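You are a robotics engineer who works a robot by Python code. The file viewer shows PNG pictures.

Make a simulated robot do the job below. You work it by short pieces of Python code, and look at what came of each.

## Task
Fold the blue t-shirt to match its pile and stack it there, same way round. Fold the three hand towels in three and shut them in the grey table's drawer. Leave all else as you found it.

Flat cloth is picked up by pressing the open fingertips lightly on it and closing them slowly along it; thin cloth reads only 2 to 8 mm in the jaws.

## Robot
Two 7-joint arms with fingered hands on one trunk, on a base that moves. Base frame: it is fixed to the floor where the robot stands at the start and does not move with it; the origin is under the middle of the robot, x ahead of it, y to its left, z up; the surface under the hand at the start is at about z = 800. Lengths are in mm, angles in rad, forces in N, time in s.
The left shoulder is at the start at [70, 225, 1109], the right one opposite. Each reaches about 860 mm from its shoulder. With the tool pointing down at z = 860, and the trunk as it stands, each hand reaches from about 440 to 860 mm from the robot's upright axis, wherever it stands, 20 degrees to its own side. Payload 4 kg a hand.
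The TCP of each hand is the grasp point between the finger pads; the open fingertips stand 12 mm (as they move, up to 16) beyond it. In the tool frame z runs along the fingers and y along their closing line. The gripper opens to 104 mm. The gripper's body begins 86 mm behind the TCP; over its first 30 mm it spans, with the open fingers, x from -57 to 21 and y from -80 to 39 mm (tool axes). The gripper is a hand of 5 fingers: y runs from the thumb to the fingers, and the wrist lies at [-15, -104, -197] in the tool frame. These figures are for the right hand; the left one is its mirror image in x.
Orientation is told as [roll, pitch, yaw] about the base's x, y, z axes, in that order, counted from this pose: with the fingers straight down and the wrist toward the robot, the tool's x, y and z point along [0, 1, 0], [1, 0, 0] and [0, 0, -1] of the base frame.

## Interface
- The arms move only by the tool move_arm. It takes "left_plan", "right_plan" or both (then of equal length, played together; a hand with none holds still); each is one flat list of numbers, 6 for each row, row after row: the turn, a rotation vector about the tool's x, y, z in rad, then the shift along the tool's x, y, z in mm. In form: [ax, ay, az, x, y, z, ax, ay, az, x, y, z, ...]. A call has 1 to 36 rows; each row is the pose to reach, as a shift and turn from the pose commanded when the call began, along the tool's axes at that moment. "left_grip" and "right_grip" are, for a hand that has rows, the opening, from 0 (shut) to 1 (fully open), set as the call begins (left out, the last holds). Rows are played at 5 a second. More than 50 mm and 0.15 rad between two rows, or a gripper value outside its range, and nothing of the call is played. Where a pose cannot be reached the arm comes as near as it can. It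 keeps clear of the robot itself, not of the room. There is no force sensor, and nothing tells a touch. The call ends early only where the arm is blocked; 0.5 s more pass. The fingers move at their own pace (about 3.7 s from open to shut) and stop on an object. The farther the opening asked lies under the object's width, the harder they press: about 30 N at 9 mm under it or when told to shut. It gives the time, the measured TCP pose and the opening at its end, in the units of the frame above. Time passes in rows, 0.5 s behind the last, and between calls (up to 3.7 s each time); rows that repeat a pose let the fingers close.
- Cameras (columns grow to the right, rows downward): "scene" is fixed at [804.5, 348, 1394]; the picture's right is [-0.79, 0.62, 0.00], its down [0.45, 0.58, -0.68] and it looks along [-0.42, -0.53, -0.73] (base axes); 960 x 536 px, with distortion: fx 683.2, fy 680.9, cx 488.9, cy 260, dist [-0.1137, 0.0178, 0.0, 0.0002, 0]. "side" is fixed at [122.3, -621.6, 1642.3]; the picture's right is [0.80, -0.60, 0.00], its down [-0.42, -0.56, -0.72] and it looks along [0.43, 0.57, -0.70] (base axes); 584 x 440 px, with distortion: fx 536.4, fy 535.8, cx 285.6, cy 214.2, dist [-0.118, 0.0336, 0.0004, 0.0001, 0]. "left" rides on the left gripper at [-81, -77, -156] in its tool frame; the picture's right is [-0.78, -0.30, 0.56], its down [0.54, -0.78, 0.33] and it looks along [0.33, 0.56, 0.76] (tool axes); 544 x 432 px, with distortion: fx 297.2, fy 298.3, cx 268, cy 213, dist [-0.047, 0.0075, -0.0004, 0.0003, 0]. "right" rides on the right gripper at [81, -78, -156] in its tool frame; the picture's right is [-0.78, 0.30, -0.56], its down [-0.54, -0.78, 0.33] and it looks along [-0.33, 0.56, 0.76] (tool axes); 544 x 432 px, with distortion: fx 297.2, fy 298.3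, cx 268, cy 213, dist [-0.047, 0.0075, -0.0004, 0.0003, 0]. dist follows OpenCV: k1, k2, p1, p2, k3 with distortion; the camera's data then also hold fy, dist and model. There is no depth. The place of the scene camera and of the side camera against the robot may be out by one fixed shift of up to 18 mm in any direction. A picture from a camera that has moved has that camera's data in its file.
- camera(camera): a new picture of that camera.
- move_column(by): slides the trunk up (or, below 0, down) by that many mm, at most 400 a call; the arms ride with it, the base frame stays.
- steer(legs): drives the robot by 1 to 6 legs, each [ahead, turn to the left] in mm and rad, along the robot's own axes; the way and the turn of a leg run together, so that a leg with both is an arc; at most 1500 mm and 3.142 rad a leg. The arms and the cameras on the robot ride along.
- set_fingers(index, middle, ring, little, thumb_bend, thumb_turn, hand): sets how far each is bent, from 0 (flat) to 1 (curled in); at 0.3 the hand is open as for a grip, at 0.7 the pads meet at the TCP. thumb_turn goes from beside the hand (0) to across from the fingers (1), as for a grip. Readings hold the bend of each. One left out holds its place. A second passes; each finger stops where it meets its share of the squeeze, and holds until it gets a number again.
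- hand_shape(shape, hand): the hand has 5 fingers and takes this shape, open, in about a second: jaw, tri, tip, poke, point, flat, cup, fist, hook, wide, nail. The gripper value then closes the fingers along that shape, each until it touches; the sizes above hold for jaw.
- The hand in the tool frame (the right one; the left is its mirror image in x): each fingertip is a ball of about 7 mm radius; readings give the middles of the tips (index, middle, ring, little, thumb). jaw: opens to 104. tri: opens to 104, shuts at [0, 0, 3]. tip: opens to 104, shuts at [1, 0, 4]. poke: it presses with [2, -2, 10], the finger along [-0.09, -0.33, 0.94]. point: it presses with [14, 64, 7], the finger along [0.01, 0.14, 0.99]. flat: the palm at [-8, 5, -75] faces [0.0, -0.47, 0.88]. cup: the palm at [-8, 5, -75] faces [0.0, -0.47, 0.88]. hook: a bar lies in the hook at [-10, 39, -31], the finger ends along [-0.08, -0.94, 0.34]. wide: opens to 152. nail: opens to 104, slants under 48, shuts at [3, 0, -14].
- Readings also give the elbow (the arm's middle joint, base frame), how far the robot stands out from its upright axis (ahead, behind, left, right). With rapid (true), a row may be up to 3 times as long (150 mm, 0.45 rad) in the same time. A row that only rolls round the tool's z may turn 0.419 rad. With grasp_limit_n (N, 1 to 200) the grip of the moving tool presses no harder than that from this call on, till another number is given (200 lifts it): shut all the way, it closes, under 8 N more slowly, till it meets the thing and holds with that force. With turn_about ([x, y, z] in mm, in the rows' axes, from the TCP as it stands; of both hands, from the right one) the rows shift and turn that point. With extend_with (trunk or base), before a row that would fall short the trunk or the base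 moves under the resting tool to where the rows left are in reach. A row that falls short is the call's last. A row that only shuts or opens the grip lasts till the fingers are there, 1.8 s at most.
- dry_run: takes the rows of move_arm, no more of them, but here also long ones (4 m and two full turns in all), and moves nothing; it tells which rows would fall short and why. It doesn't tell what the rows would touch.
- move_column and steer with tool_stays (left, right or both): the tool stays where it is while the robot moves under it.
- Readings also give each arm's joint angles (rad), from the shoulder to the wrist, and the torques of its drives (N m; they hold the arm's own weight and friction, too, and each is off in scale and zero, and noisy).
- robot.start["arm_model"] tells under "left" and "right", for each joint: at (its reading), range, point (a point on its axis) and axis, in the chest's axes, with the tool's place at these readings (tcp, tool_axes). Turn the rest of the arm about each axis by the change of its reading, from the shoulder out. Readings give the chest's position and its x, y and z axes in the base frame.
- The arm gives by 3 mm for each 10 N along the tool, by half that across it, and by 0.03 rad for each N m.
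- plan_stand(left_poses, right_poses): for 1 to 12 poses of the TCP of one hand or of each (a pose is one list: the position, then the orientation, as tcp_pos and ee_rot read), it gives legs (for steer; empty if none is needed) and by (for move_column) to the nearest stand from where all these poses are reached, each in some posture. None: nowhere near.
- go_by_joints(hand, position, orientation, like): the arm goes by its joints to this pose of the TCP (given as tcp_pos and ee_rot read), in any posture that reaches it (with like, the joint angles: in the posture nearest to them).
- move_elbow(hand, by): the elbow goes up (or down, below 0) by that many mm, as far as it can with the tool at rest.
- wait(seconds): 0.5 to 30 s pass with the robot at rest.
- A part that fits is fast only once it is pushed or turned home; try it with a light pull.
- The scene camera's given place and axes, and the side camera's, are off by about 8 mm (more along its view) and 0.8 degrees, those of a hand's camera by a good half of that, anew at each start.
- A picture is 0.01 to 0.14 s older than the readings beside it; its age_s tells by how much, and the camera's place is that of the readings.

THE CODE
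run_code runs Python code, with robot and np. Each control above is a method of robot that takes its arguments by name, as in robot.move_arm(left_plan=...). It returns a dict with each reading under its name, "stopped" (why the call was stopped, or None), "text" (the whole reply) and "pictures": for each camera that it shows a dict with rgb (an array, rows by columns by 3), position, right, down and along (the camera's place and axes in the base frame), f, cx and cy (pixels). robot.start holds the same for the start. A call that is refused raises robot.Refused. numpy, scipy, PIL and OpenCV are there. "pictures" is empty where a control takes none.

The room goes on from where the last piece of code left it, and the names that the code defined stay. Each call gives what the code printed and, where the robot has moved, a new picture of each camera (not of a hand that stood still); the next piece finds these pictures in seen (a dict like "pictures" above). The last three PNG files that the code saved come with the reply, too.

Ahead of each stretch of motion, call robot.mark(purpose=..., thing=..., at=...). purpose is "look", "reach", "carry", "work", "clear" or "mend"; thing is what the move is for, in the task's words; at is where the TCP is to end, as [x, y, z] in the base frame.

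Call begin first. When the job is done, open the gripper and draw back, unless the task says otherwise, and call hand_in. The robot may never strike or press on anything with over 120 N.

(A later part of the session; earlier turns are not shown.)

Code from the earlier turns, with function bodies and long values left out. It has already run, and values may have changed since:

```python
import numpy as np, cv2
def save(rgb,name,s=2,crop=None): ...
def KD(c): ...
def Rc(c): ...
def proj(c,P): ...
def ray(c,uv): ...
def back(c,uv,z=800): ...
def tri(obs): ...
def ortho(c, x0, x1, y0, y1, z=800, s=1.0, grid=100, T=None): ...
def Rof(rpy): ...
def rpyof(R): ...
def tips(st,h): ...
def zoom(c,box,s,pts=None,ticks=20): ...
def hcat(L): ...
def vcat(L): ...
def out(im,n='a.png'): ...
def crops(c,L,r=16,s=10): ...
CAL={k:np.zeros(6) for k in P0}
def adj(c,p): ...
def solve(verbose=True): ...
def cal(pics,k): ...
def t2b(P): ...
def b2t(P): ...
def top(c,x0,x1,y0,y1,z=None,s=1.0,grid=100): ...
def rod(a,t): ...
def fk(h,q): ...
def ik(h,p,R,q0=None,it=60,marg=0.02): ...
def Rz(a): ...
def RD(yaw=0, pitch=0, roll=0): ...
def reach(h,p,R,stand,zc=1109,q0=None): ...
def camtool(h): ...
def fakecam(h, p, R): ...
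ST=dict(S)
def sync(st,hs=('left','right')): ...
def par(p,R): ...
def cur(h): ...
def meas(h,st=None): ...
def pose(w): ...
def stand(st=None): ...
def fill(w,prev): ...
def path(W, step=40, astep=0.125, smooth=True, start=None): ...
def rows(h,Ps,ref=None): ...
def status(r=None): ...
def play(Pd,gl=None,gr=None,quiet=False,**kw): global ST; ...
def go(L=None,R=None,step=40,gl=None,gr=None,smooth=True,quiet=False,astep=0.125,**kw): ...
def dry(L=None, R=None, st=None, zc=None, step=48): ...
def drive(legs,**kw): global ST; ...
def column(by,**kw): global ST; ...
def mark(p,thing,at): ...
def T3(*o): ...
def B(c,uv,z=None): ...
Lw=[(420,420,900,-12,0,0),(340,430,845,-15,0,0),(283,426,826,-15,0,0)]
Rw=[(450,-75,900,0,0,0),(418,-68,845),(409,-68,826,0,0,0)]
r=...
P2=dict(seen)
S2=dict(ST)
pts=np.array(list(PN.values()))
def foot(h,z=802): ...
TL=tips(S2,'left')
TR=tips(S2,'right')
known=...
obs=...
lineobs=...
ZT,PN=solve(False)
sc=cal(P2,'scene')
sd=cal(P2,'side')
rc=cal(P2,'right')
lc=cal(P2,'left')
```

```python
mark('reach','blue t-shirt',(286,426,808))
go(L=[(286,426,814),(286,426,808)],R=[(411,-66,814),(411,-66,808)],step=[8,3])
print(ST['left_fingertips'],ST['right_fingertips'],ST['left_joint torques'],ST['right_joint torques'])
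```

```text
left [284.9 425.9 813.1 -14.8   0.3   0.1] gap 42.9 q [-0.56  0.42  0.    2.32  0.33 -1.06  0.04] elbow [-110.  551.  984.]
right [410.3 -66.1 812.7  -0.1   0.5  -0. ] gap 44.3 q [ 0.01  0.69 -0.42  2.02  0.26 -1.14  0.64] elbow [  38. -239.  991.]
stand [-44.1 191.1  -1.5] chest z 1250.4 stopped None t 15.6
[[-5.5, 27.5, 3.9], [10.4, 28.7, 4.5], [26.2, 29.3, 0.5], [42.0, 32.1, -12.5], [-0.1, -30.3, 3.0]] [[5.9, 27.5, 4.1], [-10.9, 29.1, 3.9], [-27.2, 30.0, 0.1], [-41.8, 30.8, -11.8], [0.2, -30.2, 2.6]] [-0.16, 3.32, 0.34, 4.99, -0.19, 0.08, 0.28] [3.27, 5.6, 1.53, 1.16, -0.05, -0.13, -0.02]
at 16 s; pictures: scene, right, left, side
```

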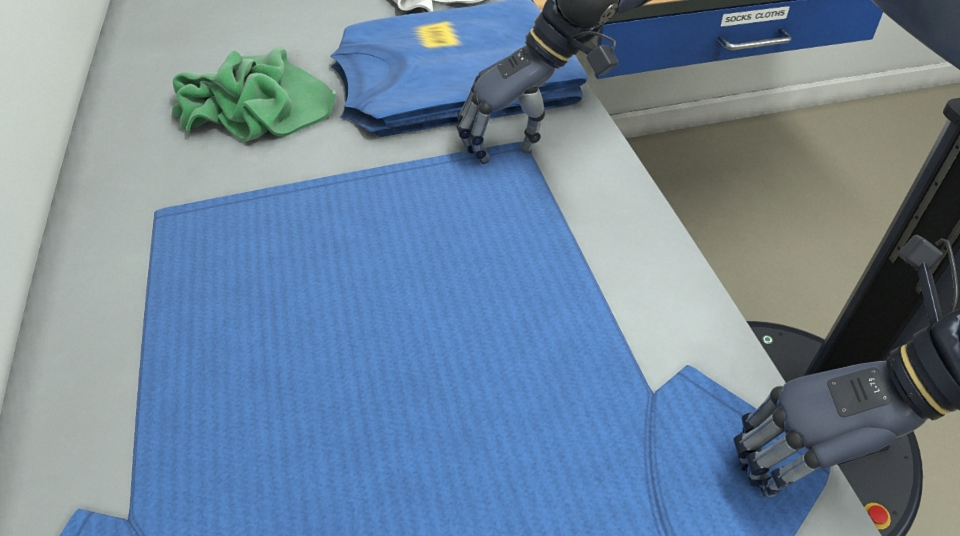

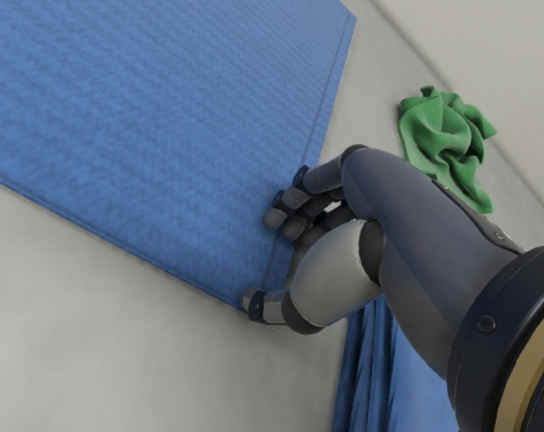

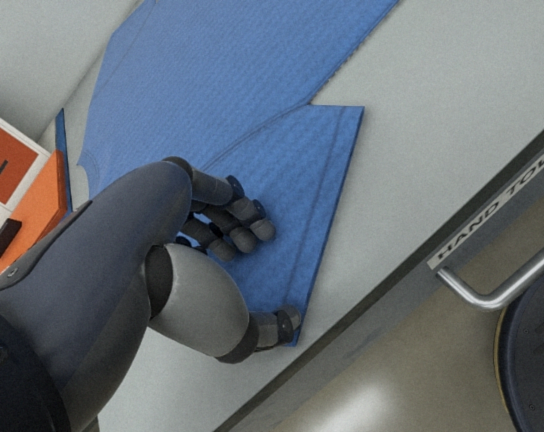

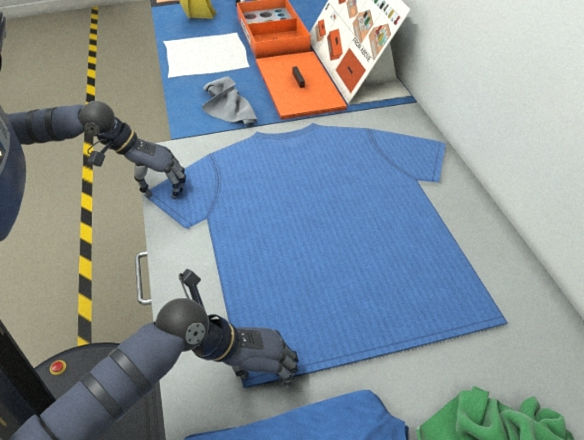

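```python
def ydir(w): return RD(*w[3:6])[:,1]
def pinch(hs,shift,z=None,n=8,extra=2,**kw):
    # close while shifting the TCP along the closing line (shift>0: toward the fingers)
    Pd={}
    for h in hs:
        w=cur(h); s=shift[h] if isinstance(shift,dict) else shift; L=[]
        for i in range(n+extra):
            a=w.copy(); a[:3]+=ydir(w)*s*min(1,(i+1)/n)
            if z is not None: a[2]=z[h] if isinstance(z,dict) else z
            L.append(a)
        Pd[h]=np.array(L)
    return play(Pd,gl=0 if 'left' in hs else None,gr=0 if 'right' in hs else None,**kw)
mark('work','blue t-shirt',(300,422,810))
pinch(['left','right'],14,z=810,n=7)
print(ST['left_fingertips'],ST['right_fingertips'])
```

```text
left [298.5 422.6 814.1 -14.8   0.3   0.1] gap 0.0 q [-0.5   0.41 -0.01  2.3   0.33 -1.09  0.05] elbow [-96. 549. 976.]
right [424.2 -65.8 813.4   0.1   0.2  -0. ] gap 0.0 q [ 0.06  0.67 -0.43  1.98  0.28 -1.14  0.62] elbow [  51. -235.  989.]
stand [-44.1 191.1  -1.5] chest z 1250.2 stopped None t 18.1
[[-5.3, 3.4, 4.0], [11.5, 2.2, 5.8], [27.0, -1.4, 0.4], [42.9, 1.6, -12.0], [1.4, -11.2, 3.8]] [[7.2, 3.3, 3.9], [-10.9, 4.9, 3.3], [-26.8, 0.2, 0.6], [-41.5, 1.8, -11.5], [-0.2, -10.7, 4.0]]
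at 18 s; pictures: scene, right, left, side
```

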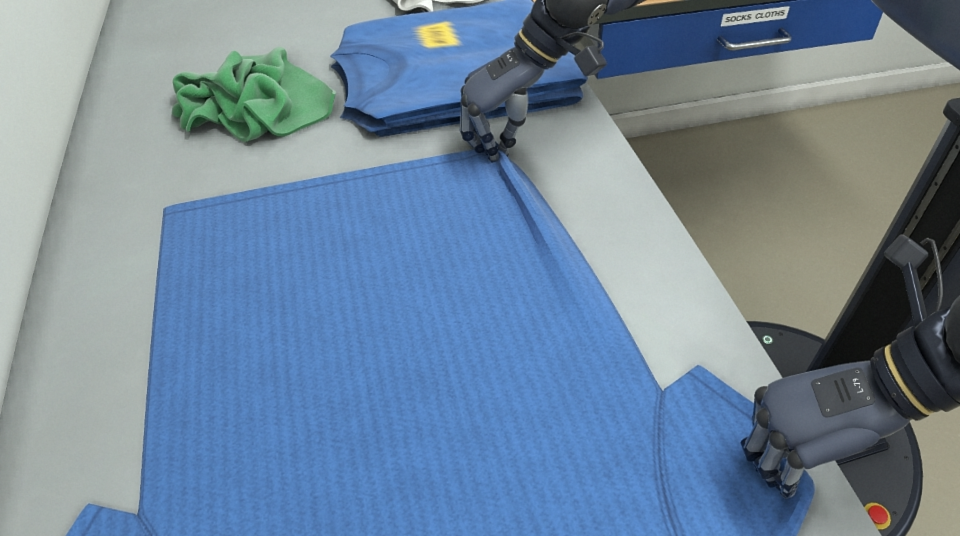

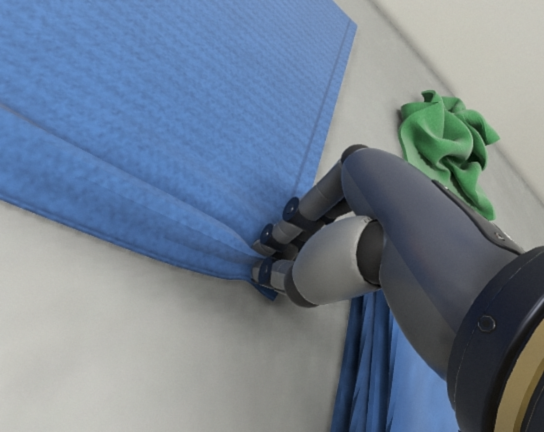

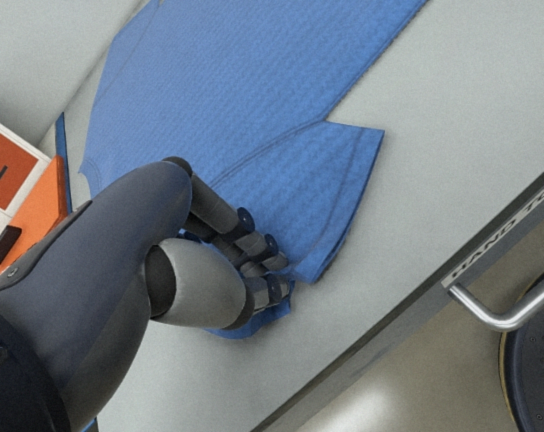

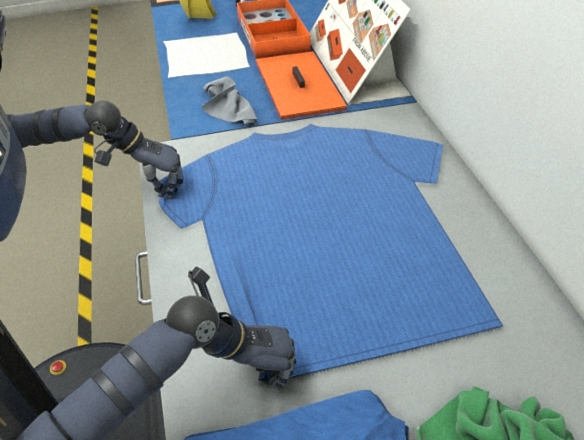

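```python
status()
def snap():
    global sc,sd,rc,lc
    sc=cal(seen,'scene'); sd=cal(seen,'side')
    if 'right' in seen: rc=cal(seen,'right')
    if 'left' in seen: lc=cal(seen,'left')
snap()
print(B(sc,[(164,208),(139,514),(662,391),(698,364)]),B(sd,[(502,326),(415,182),(309,124),(252,133),(202,220)]))
out(hcat([top(sc,200,1050,-200,680,grid=50),top(sd,200,1050,-200,680,grid=50)]))
out(hcat([zoom(lc,(180,180,400,360),4),zoom(rc,(180,180,400,360),4)]),'b.png')
```

```text
left [298.5 422.6 814.1 -14.8   0.3   0.1] gap 0.0 q [-0.5   0.41 -0.01  2.3   0.33 -1.09  0.05] elbow [-96. 549. 976.]
right [424.2 -65.8 813.4   0.1   0.2  -0. ] gap 0.0 q [ 0.06  0.67 -0.43  1.98  0.28 -1.14  0.62] elbow [  51. -235.  989.]
stand [-44.1 191.1  -1.5] chest z 1250.2 stopped None t 18.1
[[858.9 -91.5 801.2]
 [862.4 324.  801.2]
 [362.1 326.7 801.2]
 [313.3 307.7 801.2]] [[857.9 -92.4 801.2]
 [864.8 320.9 801.2]
 [688.4 610.5 801.2]
 [533.6 611.1 801.2]
 [362.8 325.4 801.2]]
at 18 s; pictures: a.png, b.png
```

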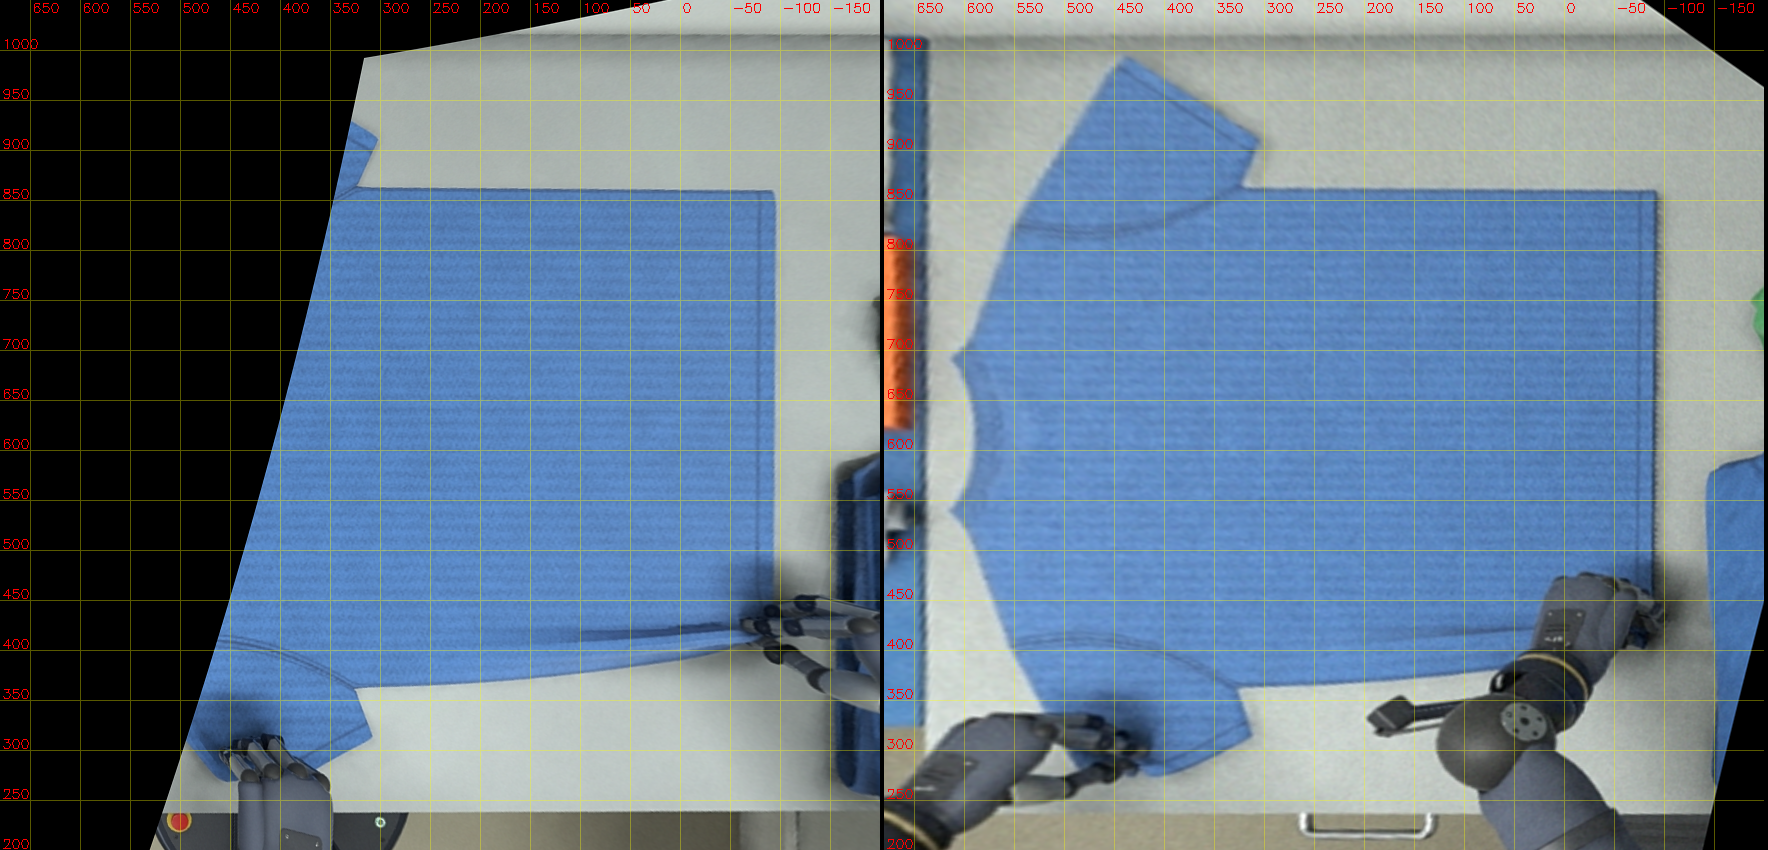

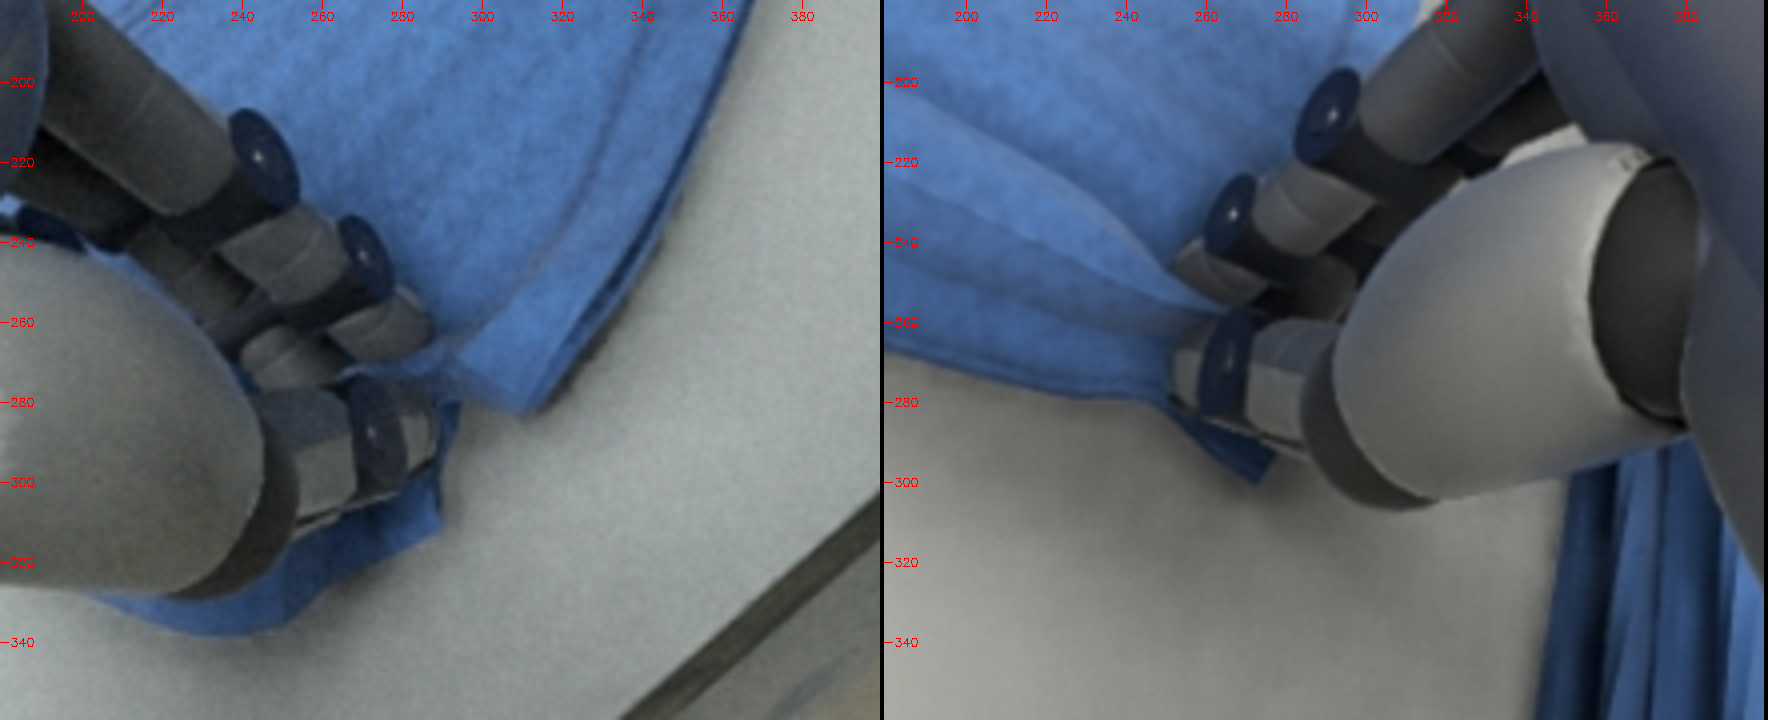

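```python
mark('work','blue t-shirt',(642,422,828))
go(L=[(318,422,865,-15),(385,422,935,-12),(471,422,968,-8)],R=[(432,-66,835),(455,-66,858),(484,-66,873)],step=24)
```

```text
left [469.3 421.4 969.4  -7.9  -0.1   0. ] gap 0.0 q [ 0.32  0.41 -0.12  2.11  0.42 -1.69  0.22] elbow [147. 542. 968.]
right [482.7 -65.8 874.1  -0.1  -0.    0. ] gap 0.0 q [ 0.3   0.64 -0.43  1.92  0.4  -1.31  0.55] elbow [ 114. -227.  997.]
stand [-44.1 191.1  -1.5] chest z 1250.0 stopped None t 21.1
at 21 s; pictures: scene, right, left, side
```

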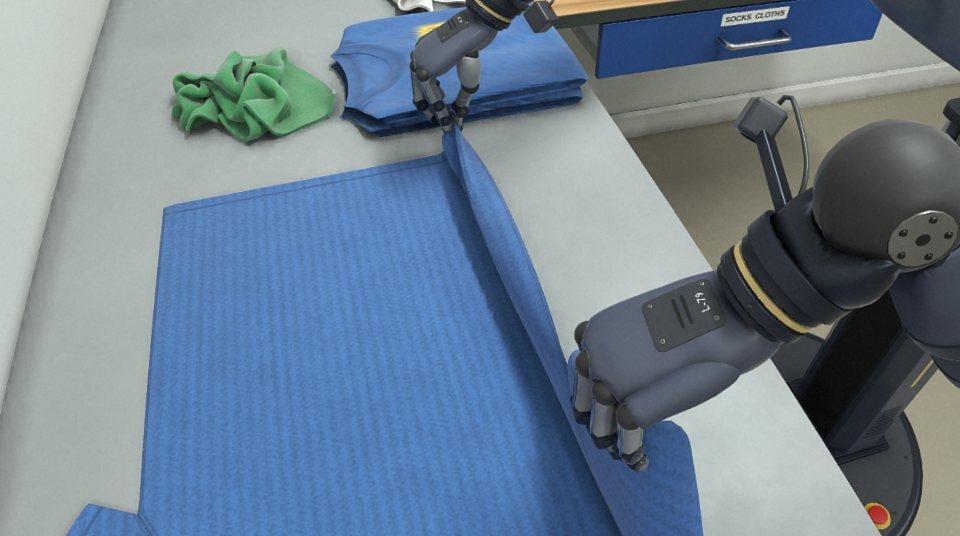

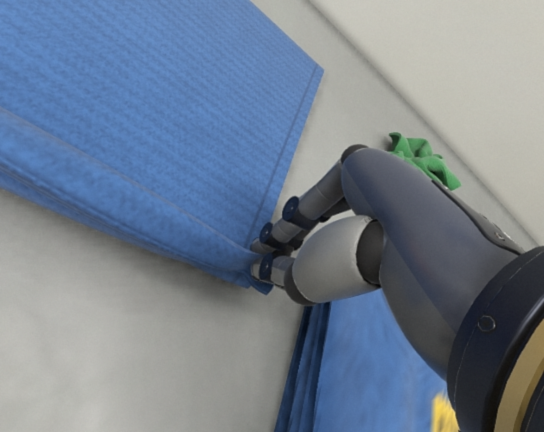

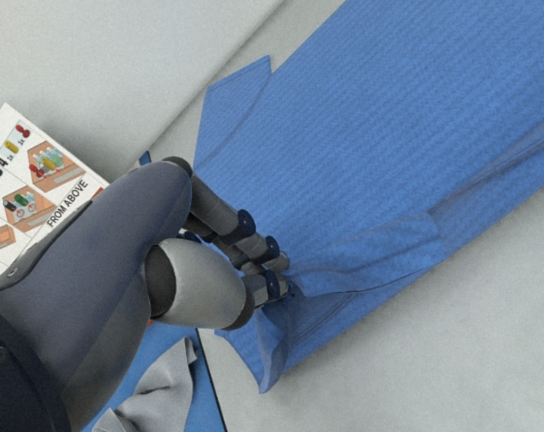

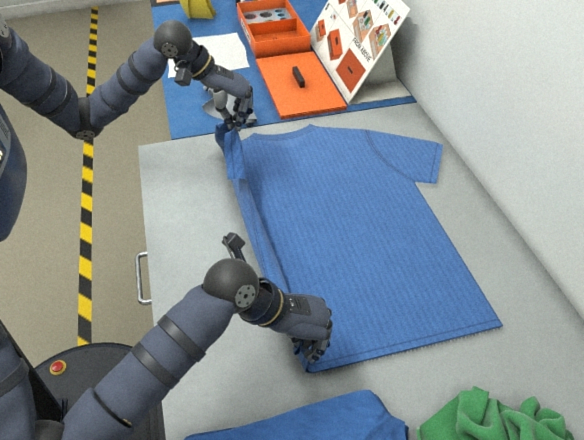

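```python
L=[(560,422,940,-5,-8),(625,422,880,-3,-15),(648,422,832,-3,-18)];R=[(505,-66,866,0,-8),(522,-66,850,0,-15),(530,-66,830,0,-18)]
r=dry(L=L,R=R)
if 'short' not in r['text']:
    go(L=L,R=R,step=24); snap()
    out(hcat([top(sc,300,1050,-200,680,z=808,grid=50),top(sd,300,1050,-200,680,z=808,grid=50)]))
```

```text
every row is in reach
left fingertips at the last pose, as now bent (base frame): [[757.0, 136.0, 829.0], [763.0, 153.0, 828.0], [769.0, 168.0, 833.0], [782.0, 180.0, 844.0], [751.0, 148.0, 833.0]]
right fingertips at the last pose, as now bent (base frame): [[469.0, -258.0, 826.0], [462.0, -271.0, 826.0], [453.0, -288.0, 830.0], [452.0, -304.0, 842.0], [456.0, -259.0, 831.0]]
left [647.1 421.4 832.7  -3.2 -18.1  -0.2] gap 0.0 q [ 0.91  0.17 -0.31  0.73  0.34 -1.26  0.04] elbow [ 300.  460. 1064.]
right [529.1 -66.1 830.4  -0.1 -17.9   0.1] gap 0.0 q [ 0.59  0.47 -0.52  1.42  0.55 -1.44  0.37] elbow [ 198. -180. 1011.]
stand [-44.1 191.1  -1.5] chest z 1250.0 stopped None t 24.8
at 25 s; pictures: scene, right, left, side, a.png
```

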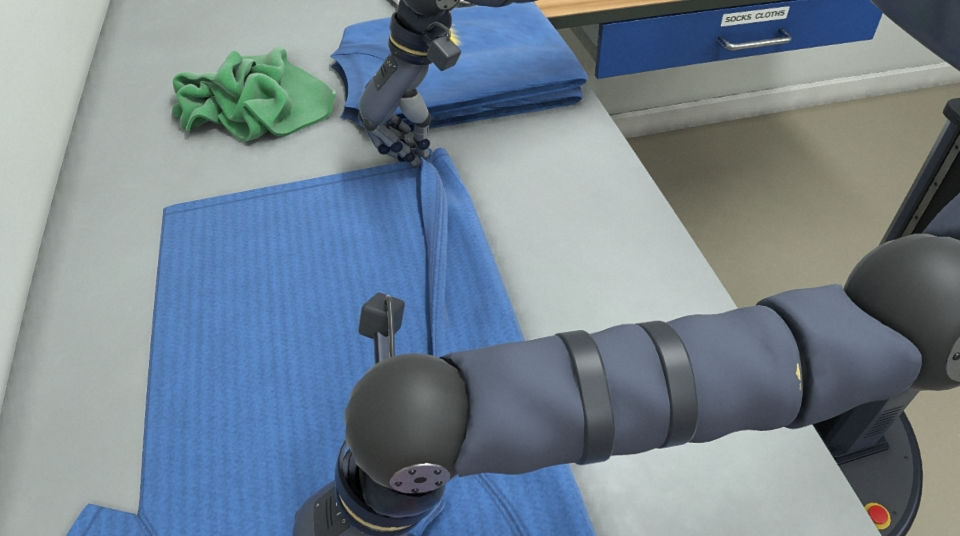

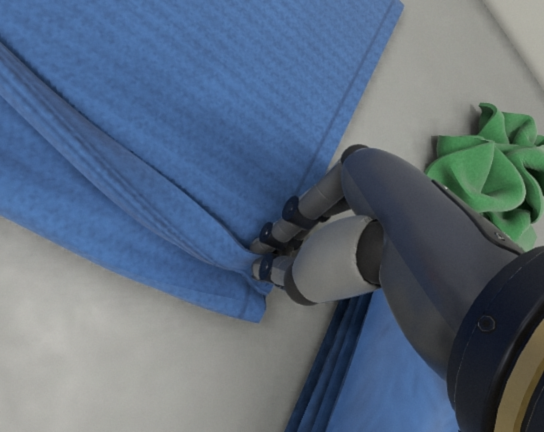

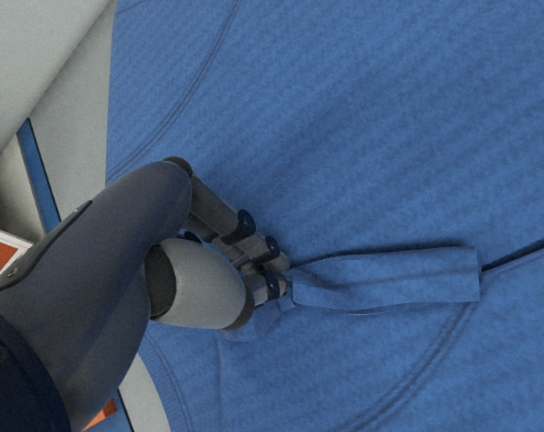

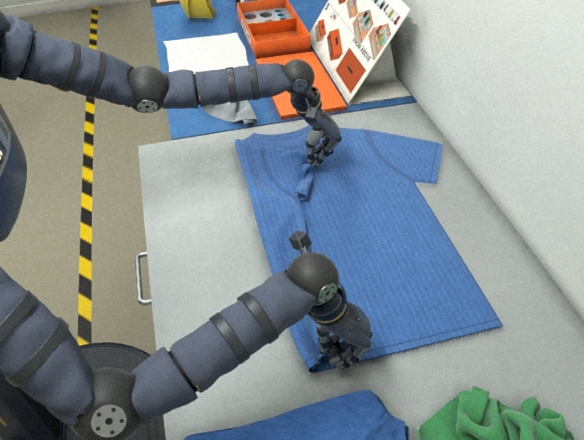

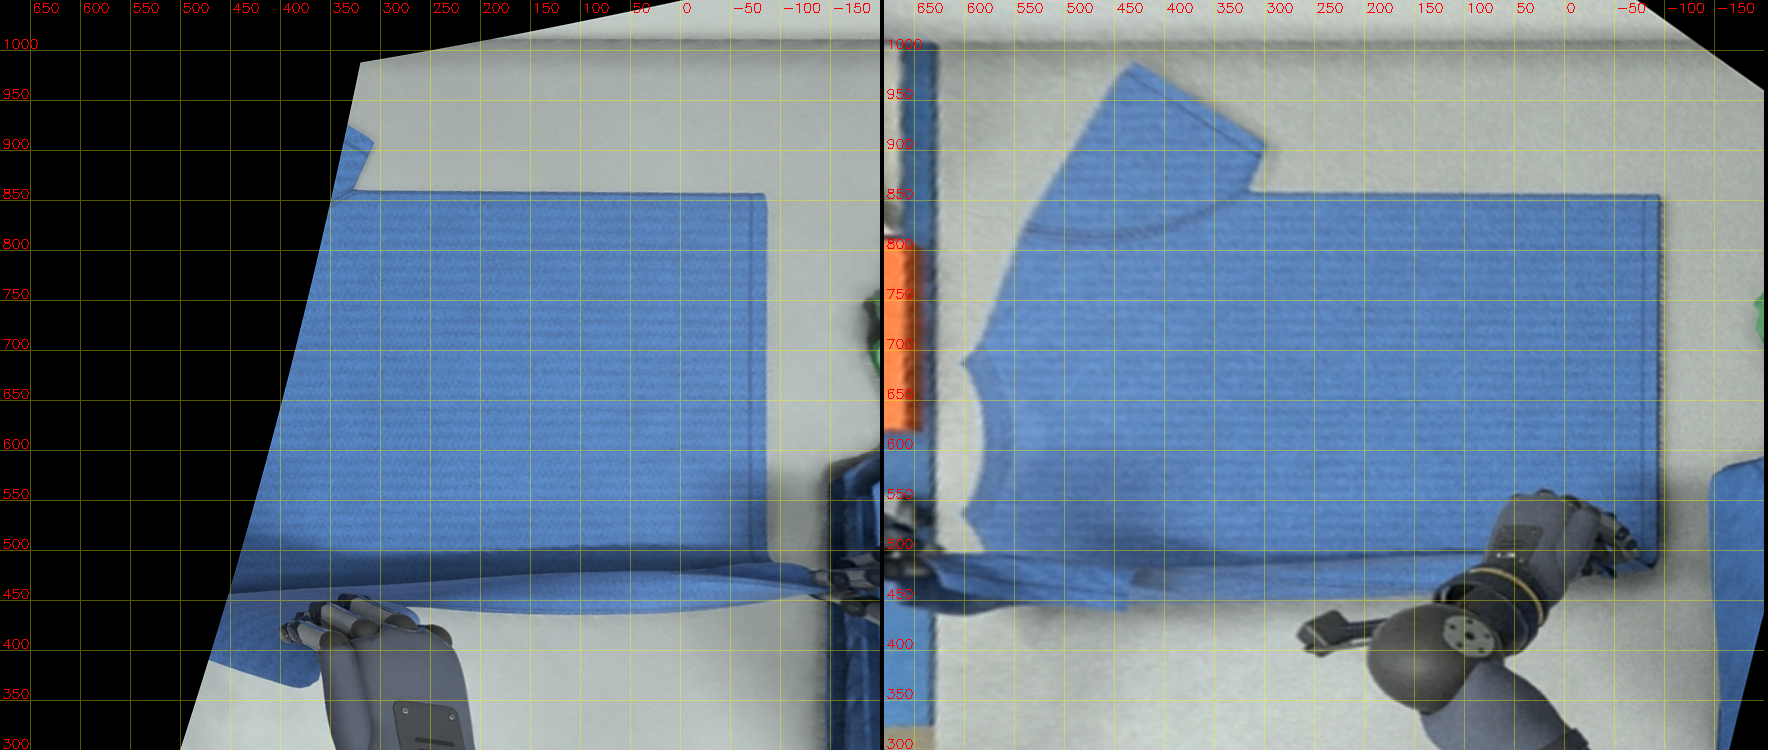

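```python
def snap(new=False):
    global sc,sd,rc,lc
    src=seen
    if new: src={k:robot.camera(camera=k)['pictures'][k] for k in ('scene','side','left','right')}
    sc=cal(src,'scene'); sd=cal(src,'side')
    if 'right' in src: rc=cal(src,'right')
    if 'left' in src: lc=cal(src,'left')
snap()
def tops(u0=250,u1=1030,v0=-200,v1=680,z=808,s=1.0,n='a.png'): out(hcat([top(sc,u0,u1,v0,v1,z=z,grid=50,s=s),top(sd,u0,u1,v0,v1,z=z,grid=50,s=s)]),n)
tops()
print(B(sc,[(445,150),(480,230),(524,338),(570,466),(596,535)],812),B(sd,[(236,141),(258,225),(270,272),(310,372)],812))
```

```text
[[486.9 -88.2 812. ]
 [480.2  71.2 812. ]
 [476.4 235.1 812. ]
 [478.3 381.3 812. ]
 [478.1 446.8 812. ]] [[485.  573.6 812. ]
 [476.8 268.2 812. ]
 [472.5 136.  812. ]
 [488.6 -93.4 812. ]]
at 25 s; pictures: a.png
```

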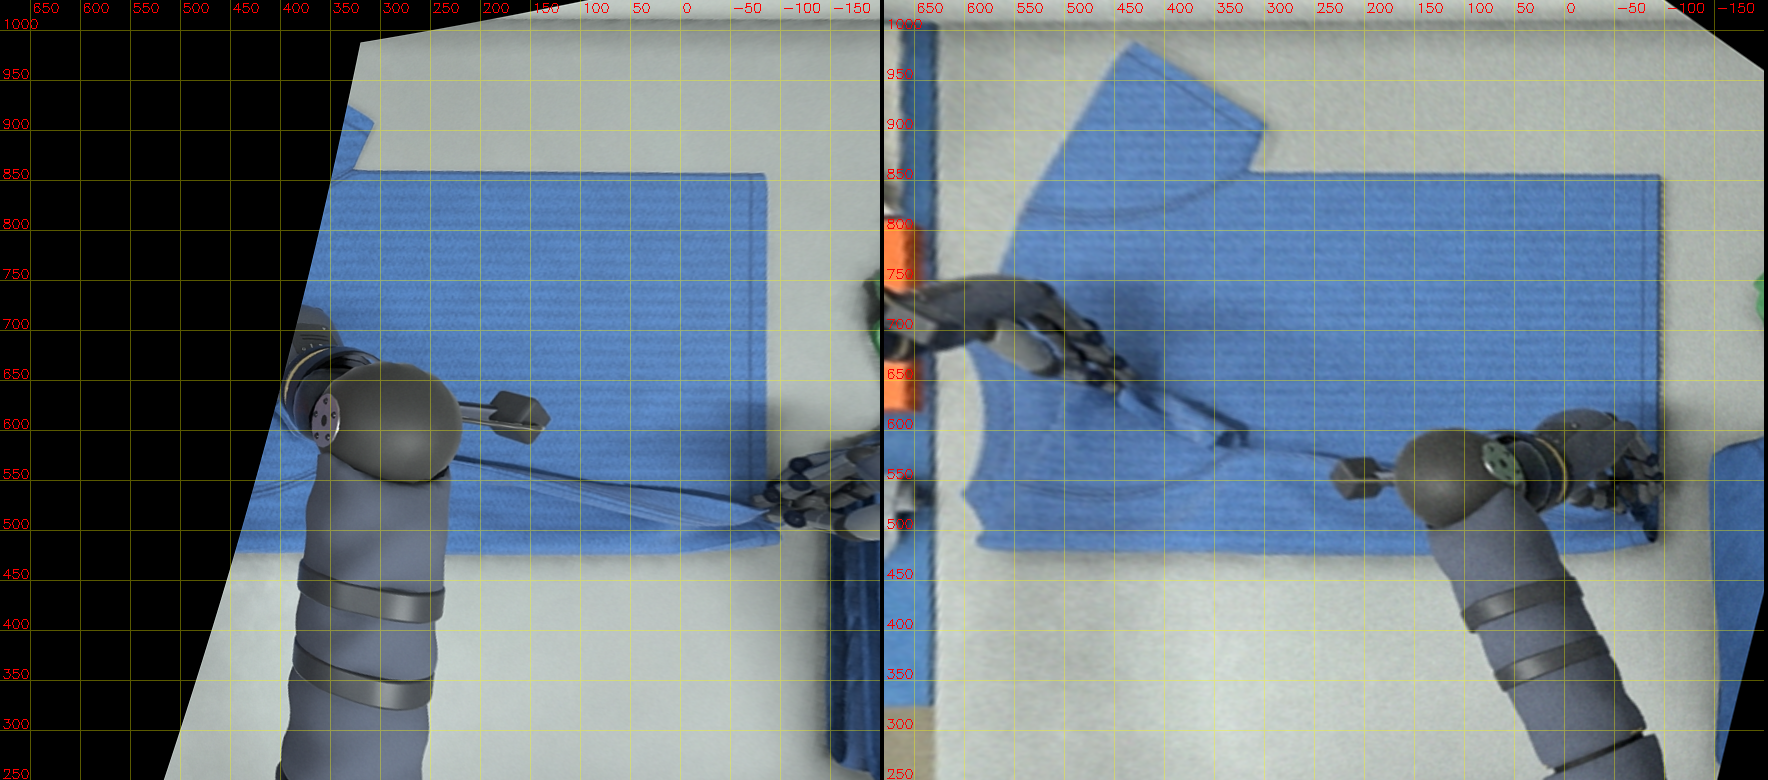

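```python
go(L=[(642,422,826)],R=[(520,-66,824)],step=8,quiet=True)
mark('clear','blue t-shirt',(690,422,870))
go(L=[(650,422,826,-3,-15),(668,422,828,-3,-8),(695,422,836,-3,-2),(700,422,875,-3,0)],R=[(528,-66,824,0,-15),(548,-66,826,0,-8),(575,-66,834,0,-2),(582,-66,875,0,0)],step=[4,8,14,25],gl=0.42,gr=0.42)
```

```text
left [698.3 422.  876.4  -3.2  -0.1   0.1] gap 41.8 q [ 0.84  0.2  -0.28  0.91  0.3  -1.07  0.06] elbow [ 287.  470. 1049.]
right [581.1 -66.2 876.6   0.1   0.2  -0.2] gap 42.6 q [ 0.57  0.5  -0.5   1.53  0.43 -1.22  0.42] elbow [ 192. -189. 1012.]
stand [-44.1 191.1  -1.5] chest z 1250.0 stopped None t 28.1
at 28 s; pictures: scene, right, left, side
```

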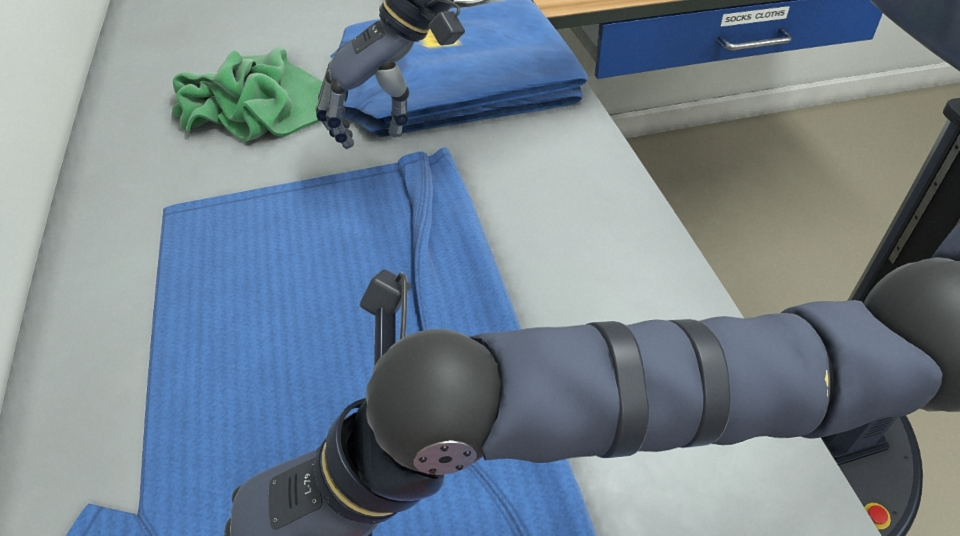

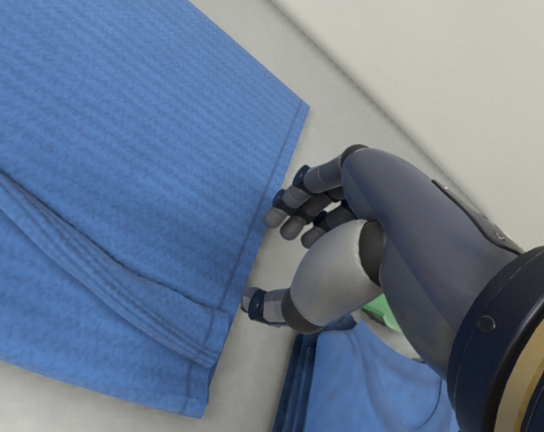

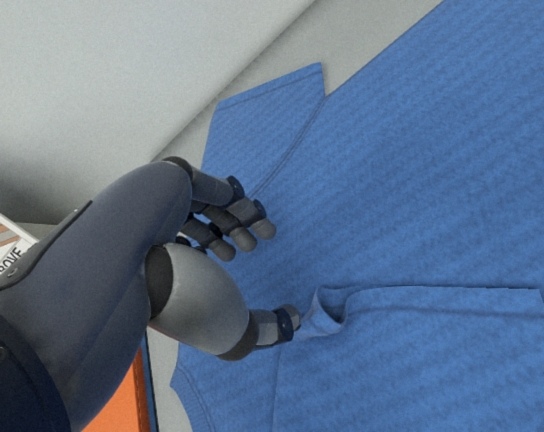

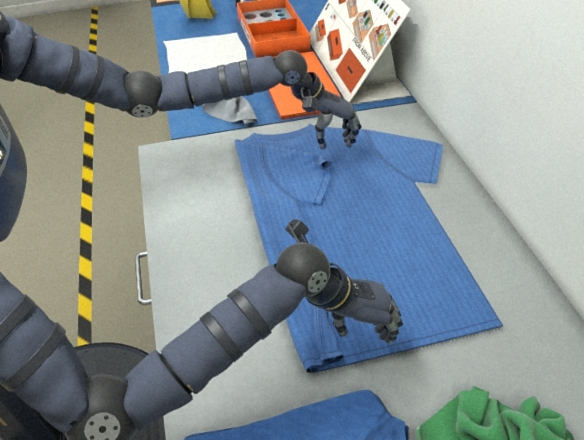

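```python
snap()
out(hcat([top(rc,420,700,-130,150,z=812,grid=50,s=3),top(lc,480,760,280,560,z=812,grid=50,s=3)]),'a.png')
out(hcat([zoom(sc,(370,130,490,260),6),zoom(sd,(290,310,370,390),9)]),'b.png')
tops(n='c.png')
```

```text
at 28 s; pictures: a.png, b.png, c.png
```

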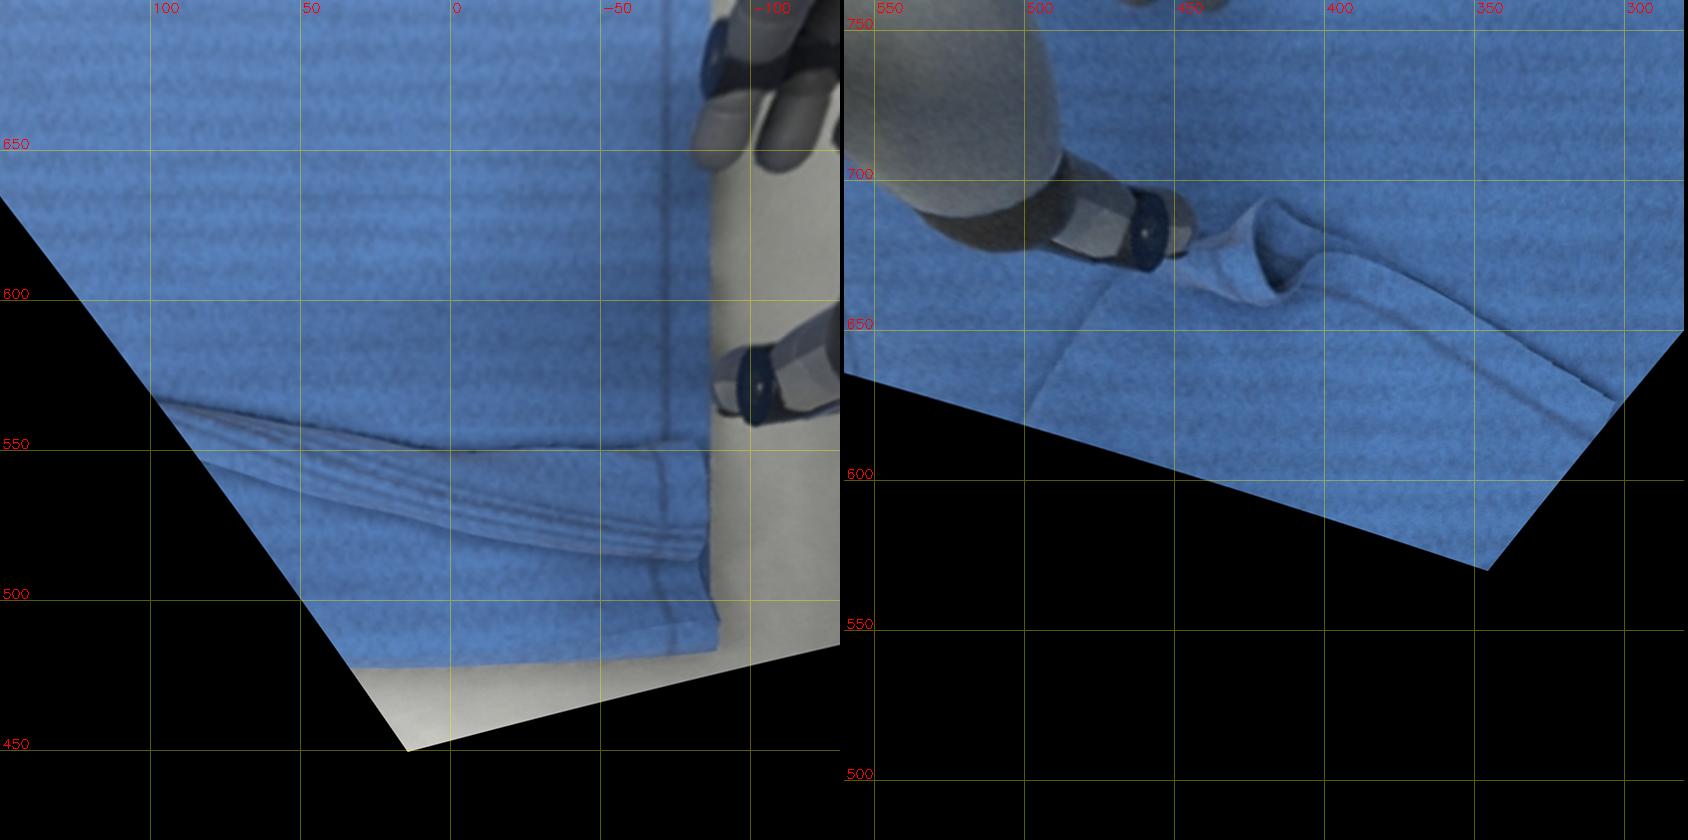

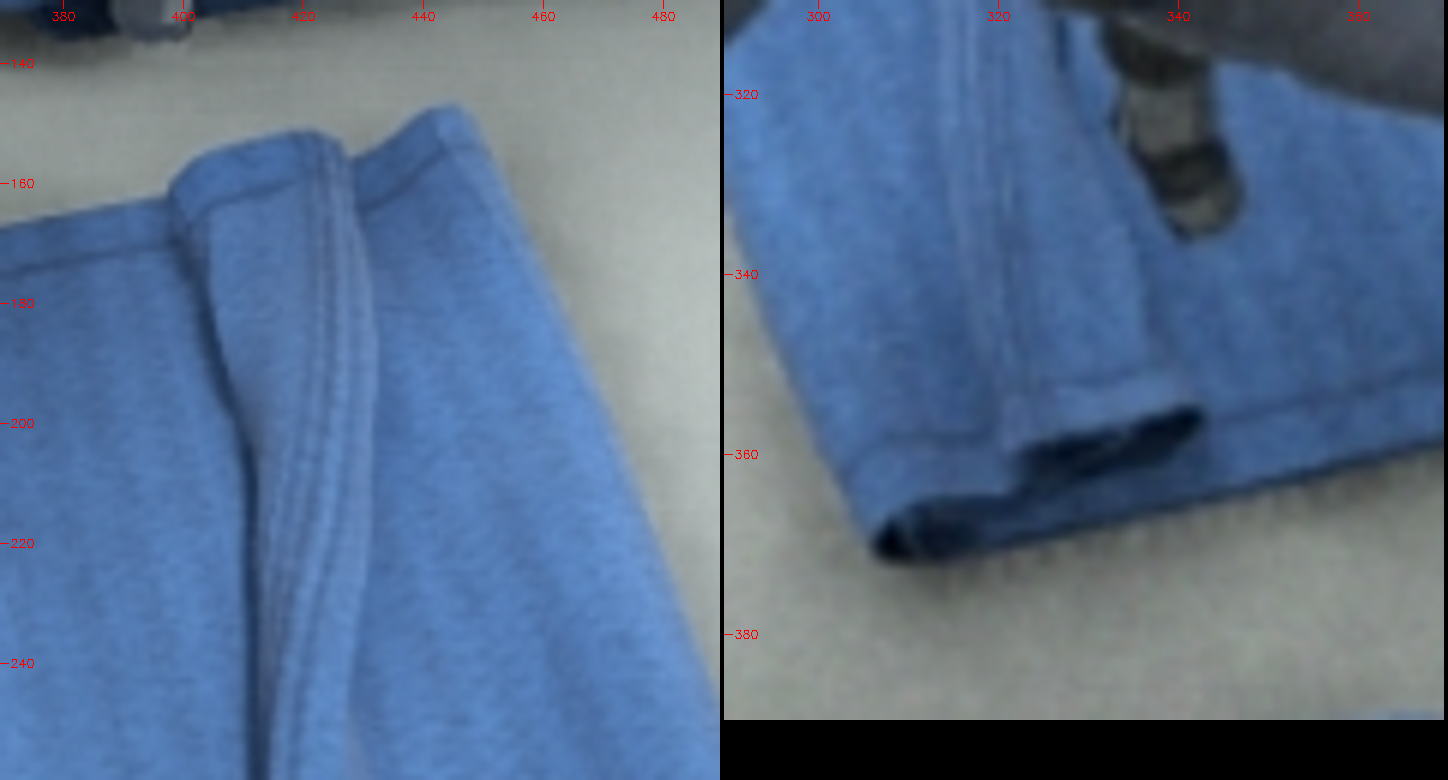

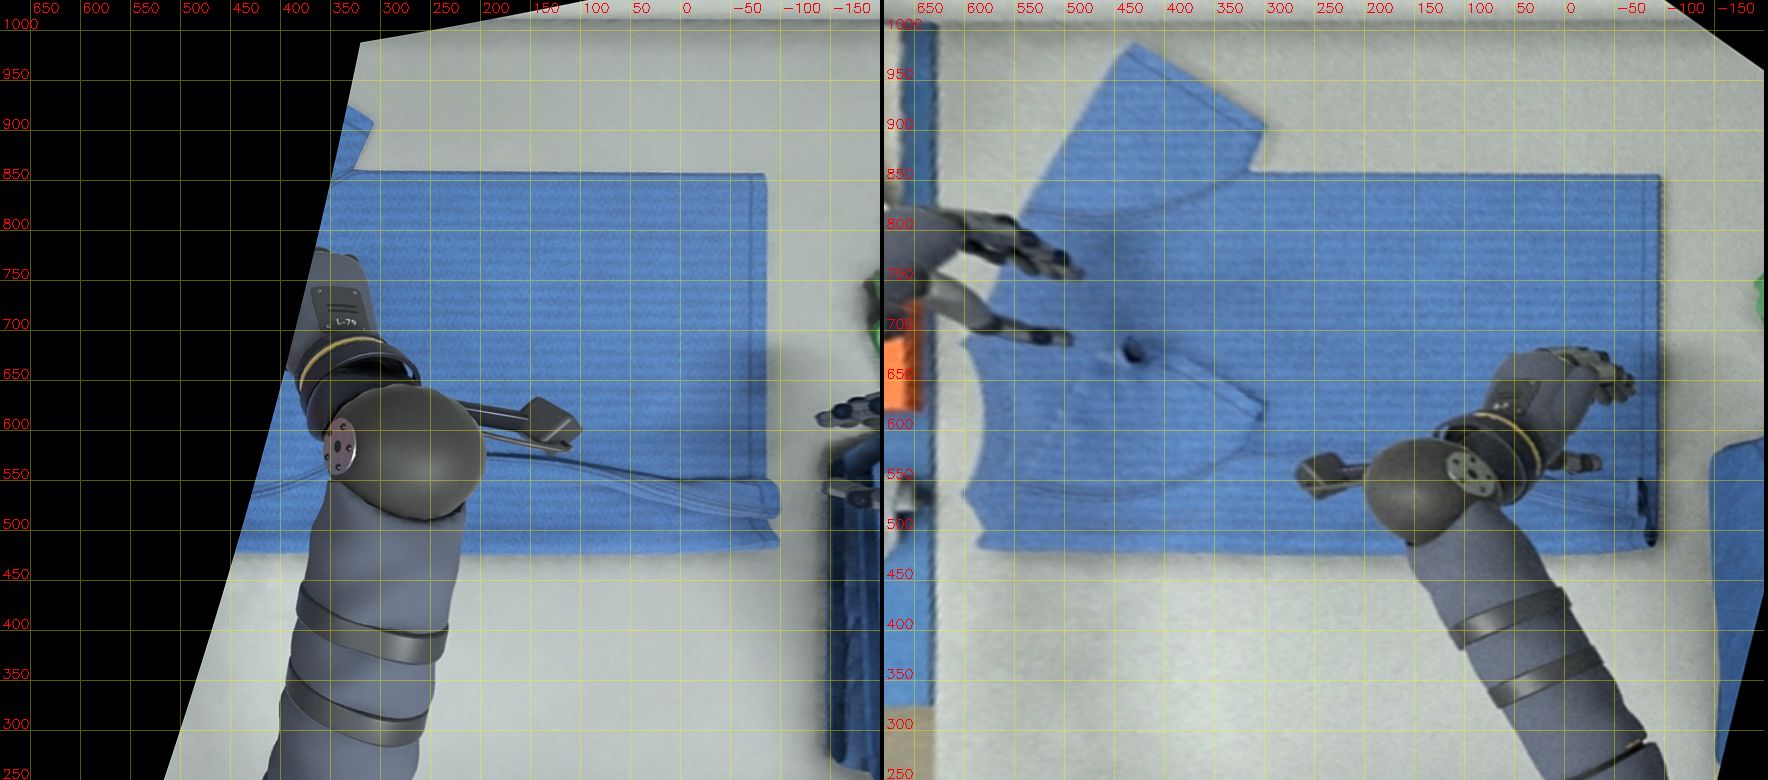

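```python
L=[(672,438,850,-3,10),(668,440,825,-3,12),(700,437,824),(745,432,824),(752,432,850)]
R=[(545,-62,855,0,10),(531,-62,825,0,12),(570,-62,824),(625,-62,824),(635,-62,850)]
r=dry(L=L,R=R)
if 'short' not in r['text']:
    mark('work','blue t-shirt',L[-1])
    go(L=L,R=R,step=[25,15,14,14,20])
```

```text
every row is in reach
left fingertips at the last pose, as now bent (base frame): [[883.0, 95.0, 854.0], [890.0, 110.0, 854.0], [896.0, 126.0, 857.0], [903.0, 138.0, 870.0], [833.0, 125.0, 842.0]]
right fingertips at the last pose, as now bent (base frame): [[591.0, -305.0, 854.0], [585.0, -321.0, 854.0], [579.0, -336.0, 858.0], [571.0, -350.0, 870.0], [535.0, -288.0, 842.0]]
left [750.5 432.  851.9  -3.2  11.8  -0.1] gap 41.8 q [ 0.92  0.17 -0.27  0.6   0.35 -0.64 -0.04] elbow [ 302.  459. 1066.]
right [633.6 -62.3 852.1   0.1  11.9  -0. ] gap 42.6 q [ 0.56  0.43 -0.51  1.36  0.29 -0.89  0.43] elbow [ 195. -168. 1002.]
stand [-44.1 191.1  -1.5] chest z 1250.0 stopped None t 30.8
at 31 s; pictures: scene, right, left, side
```

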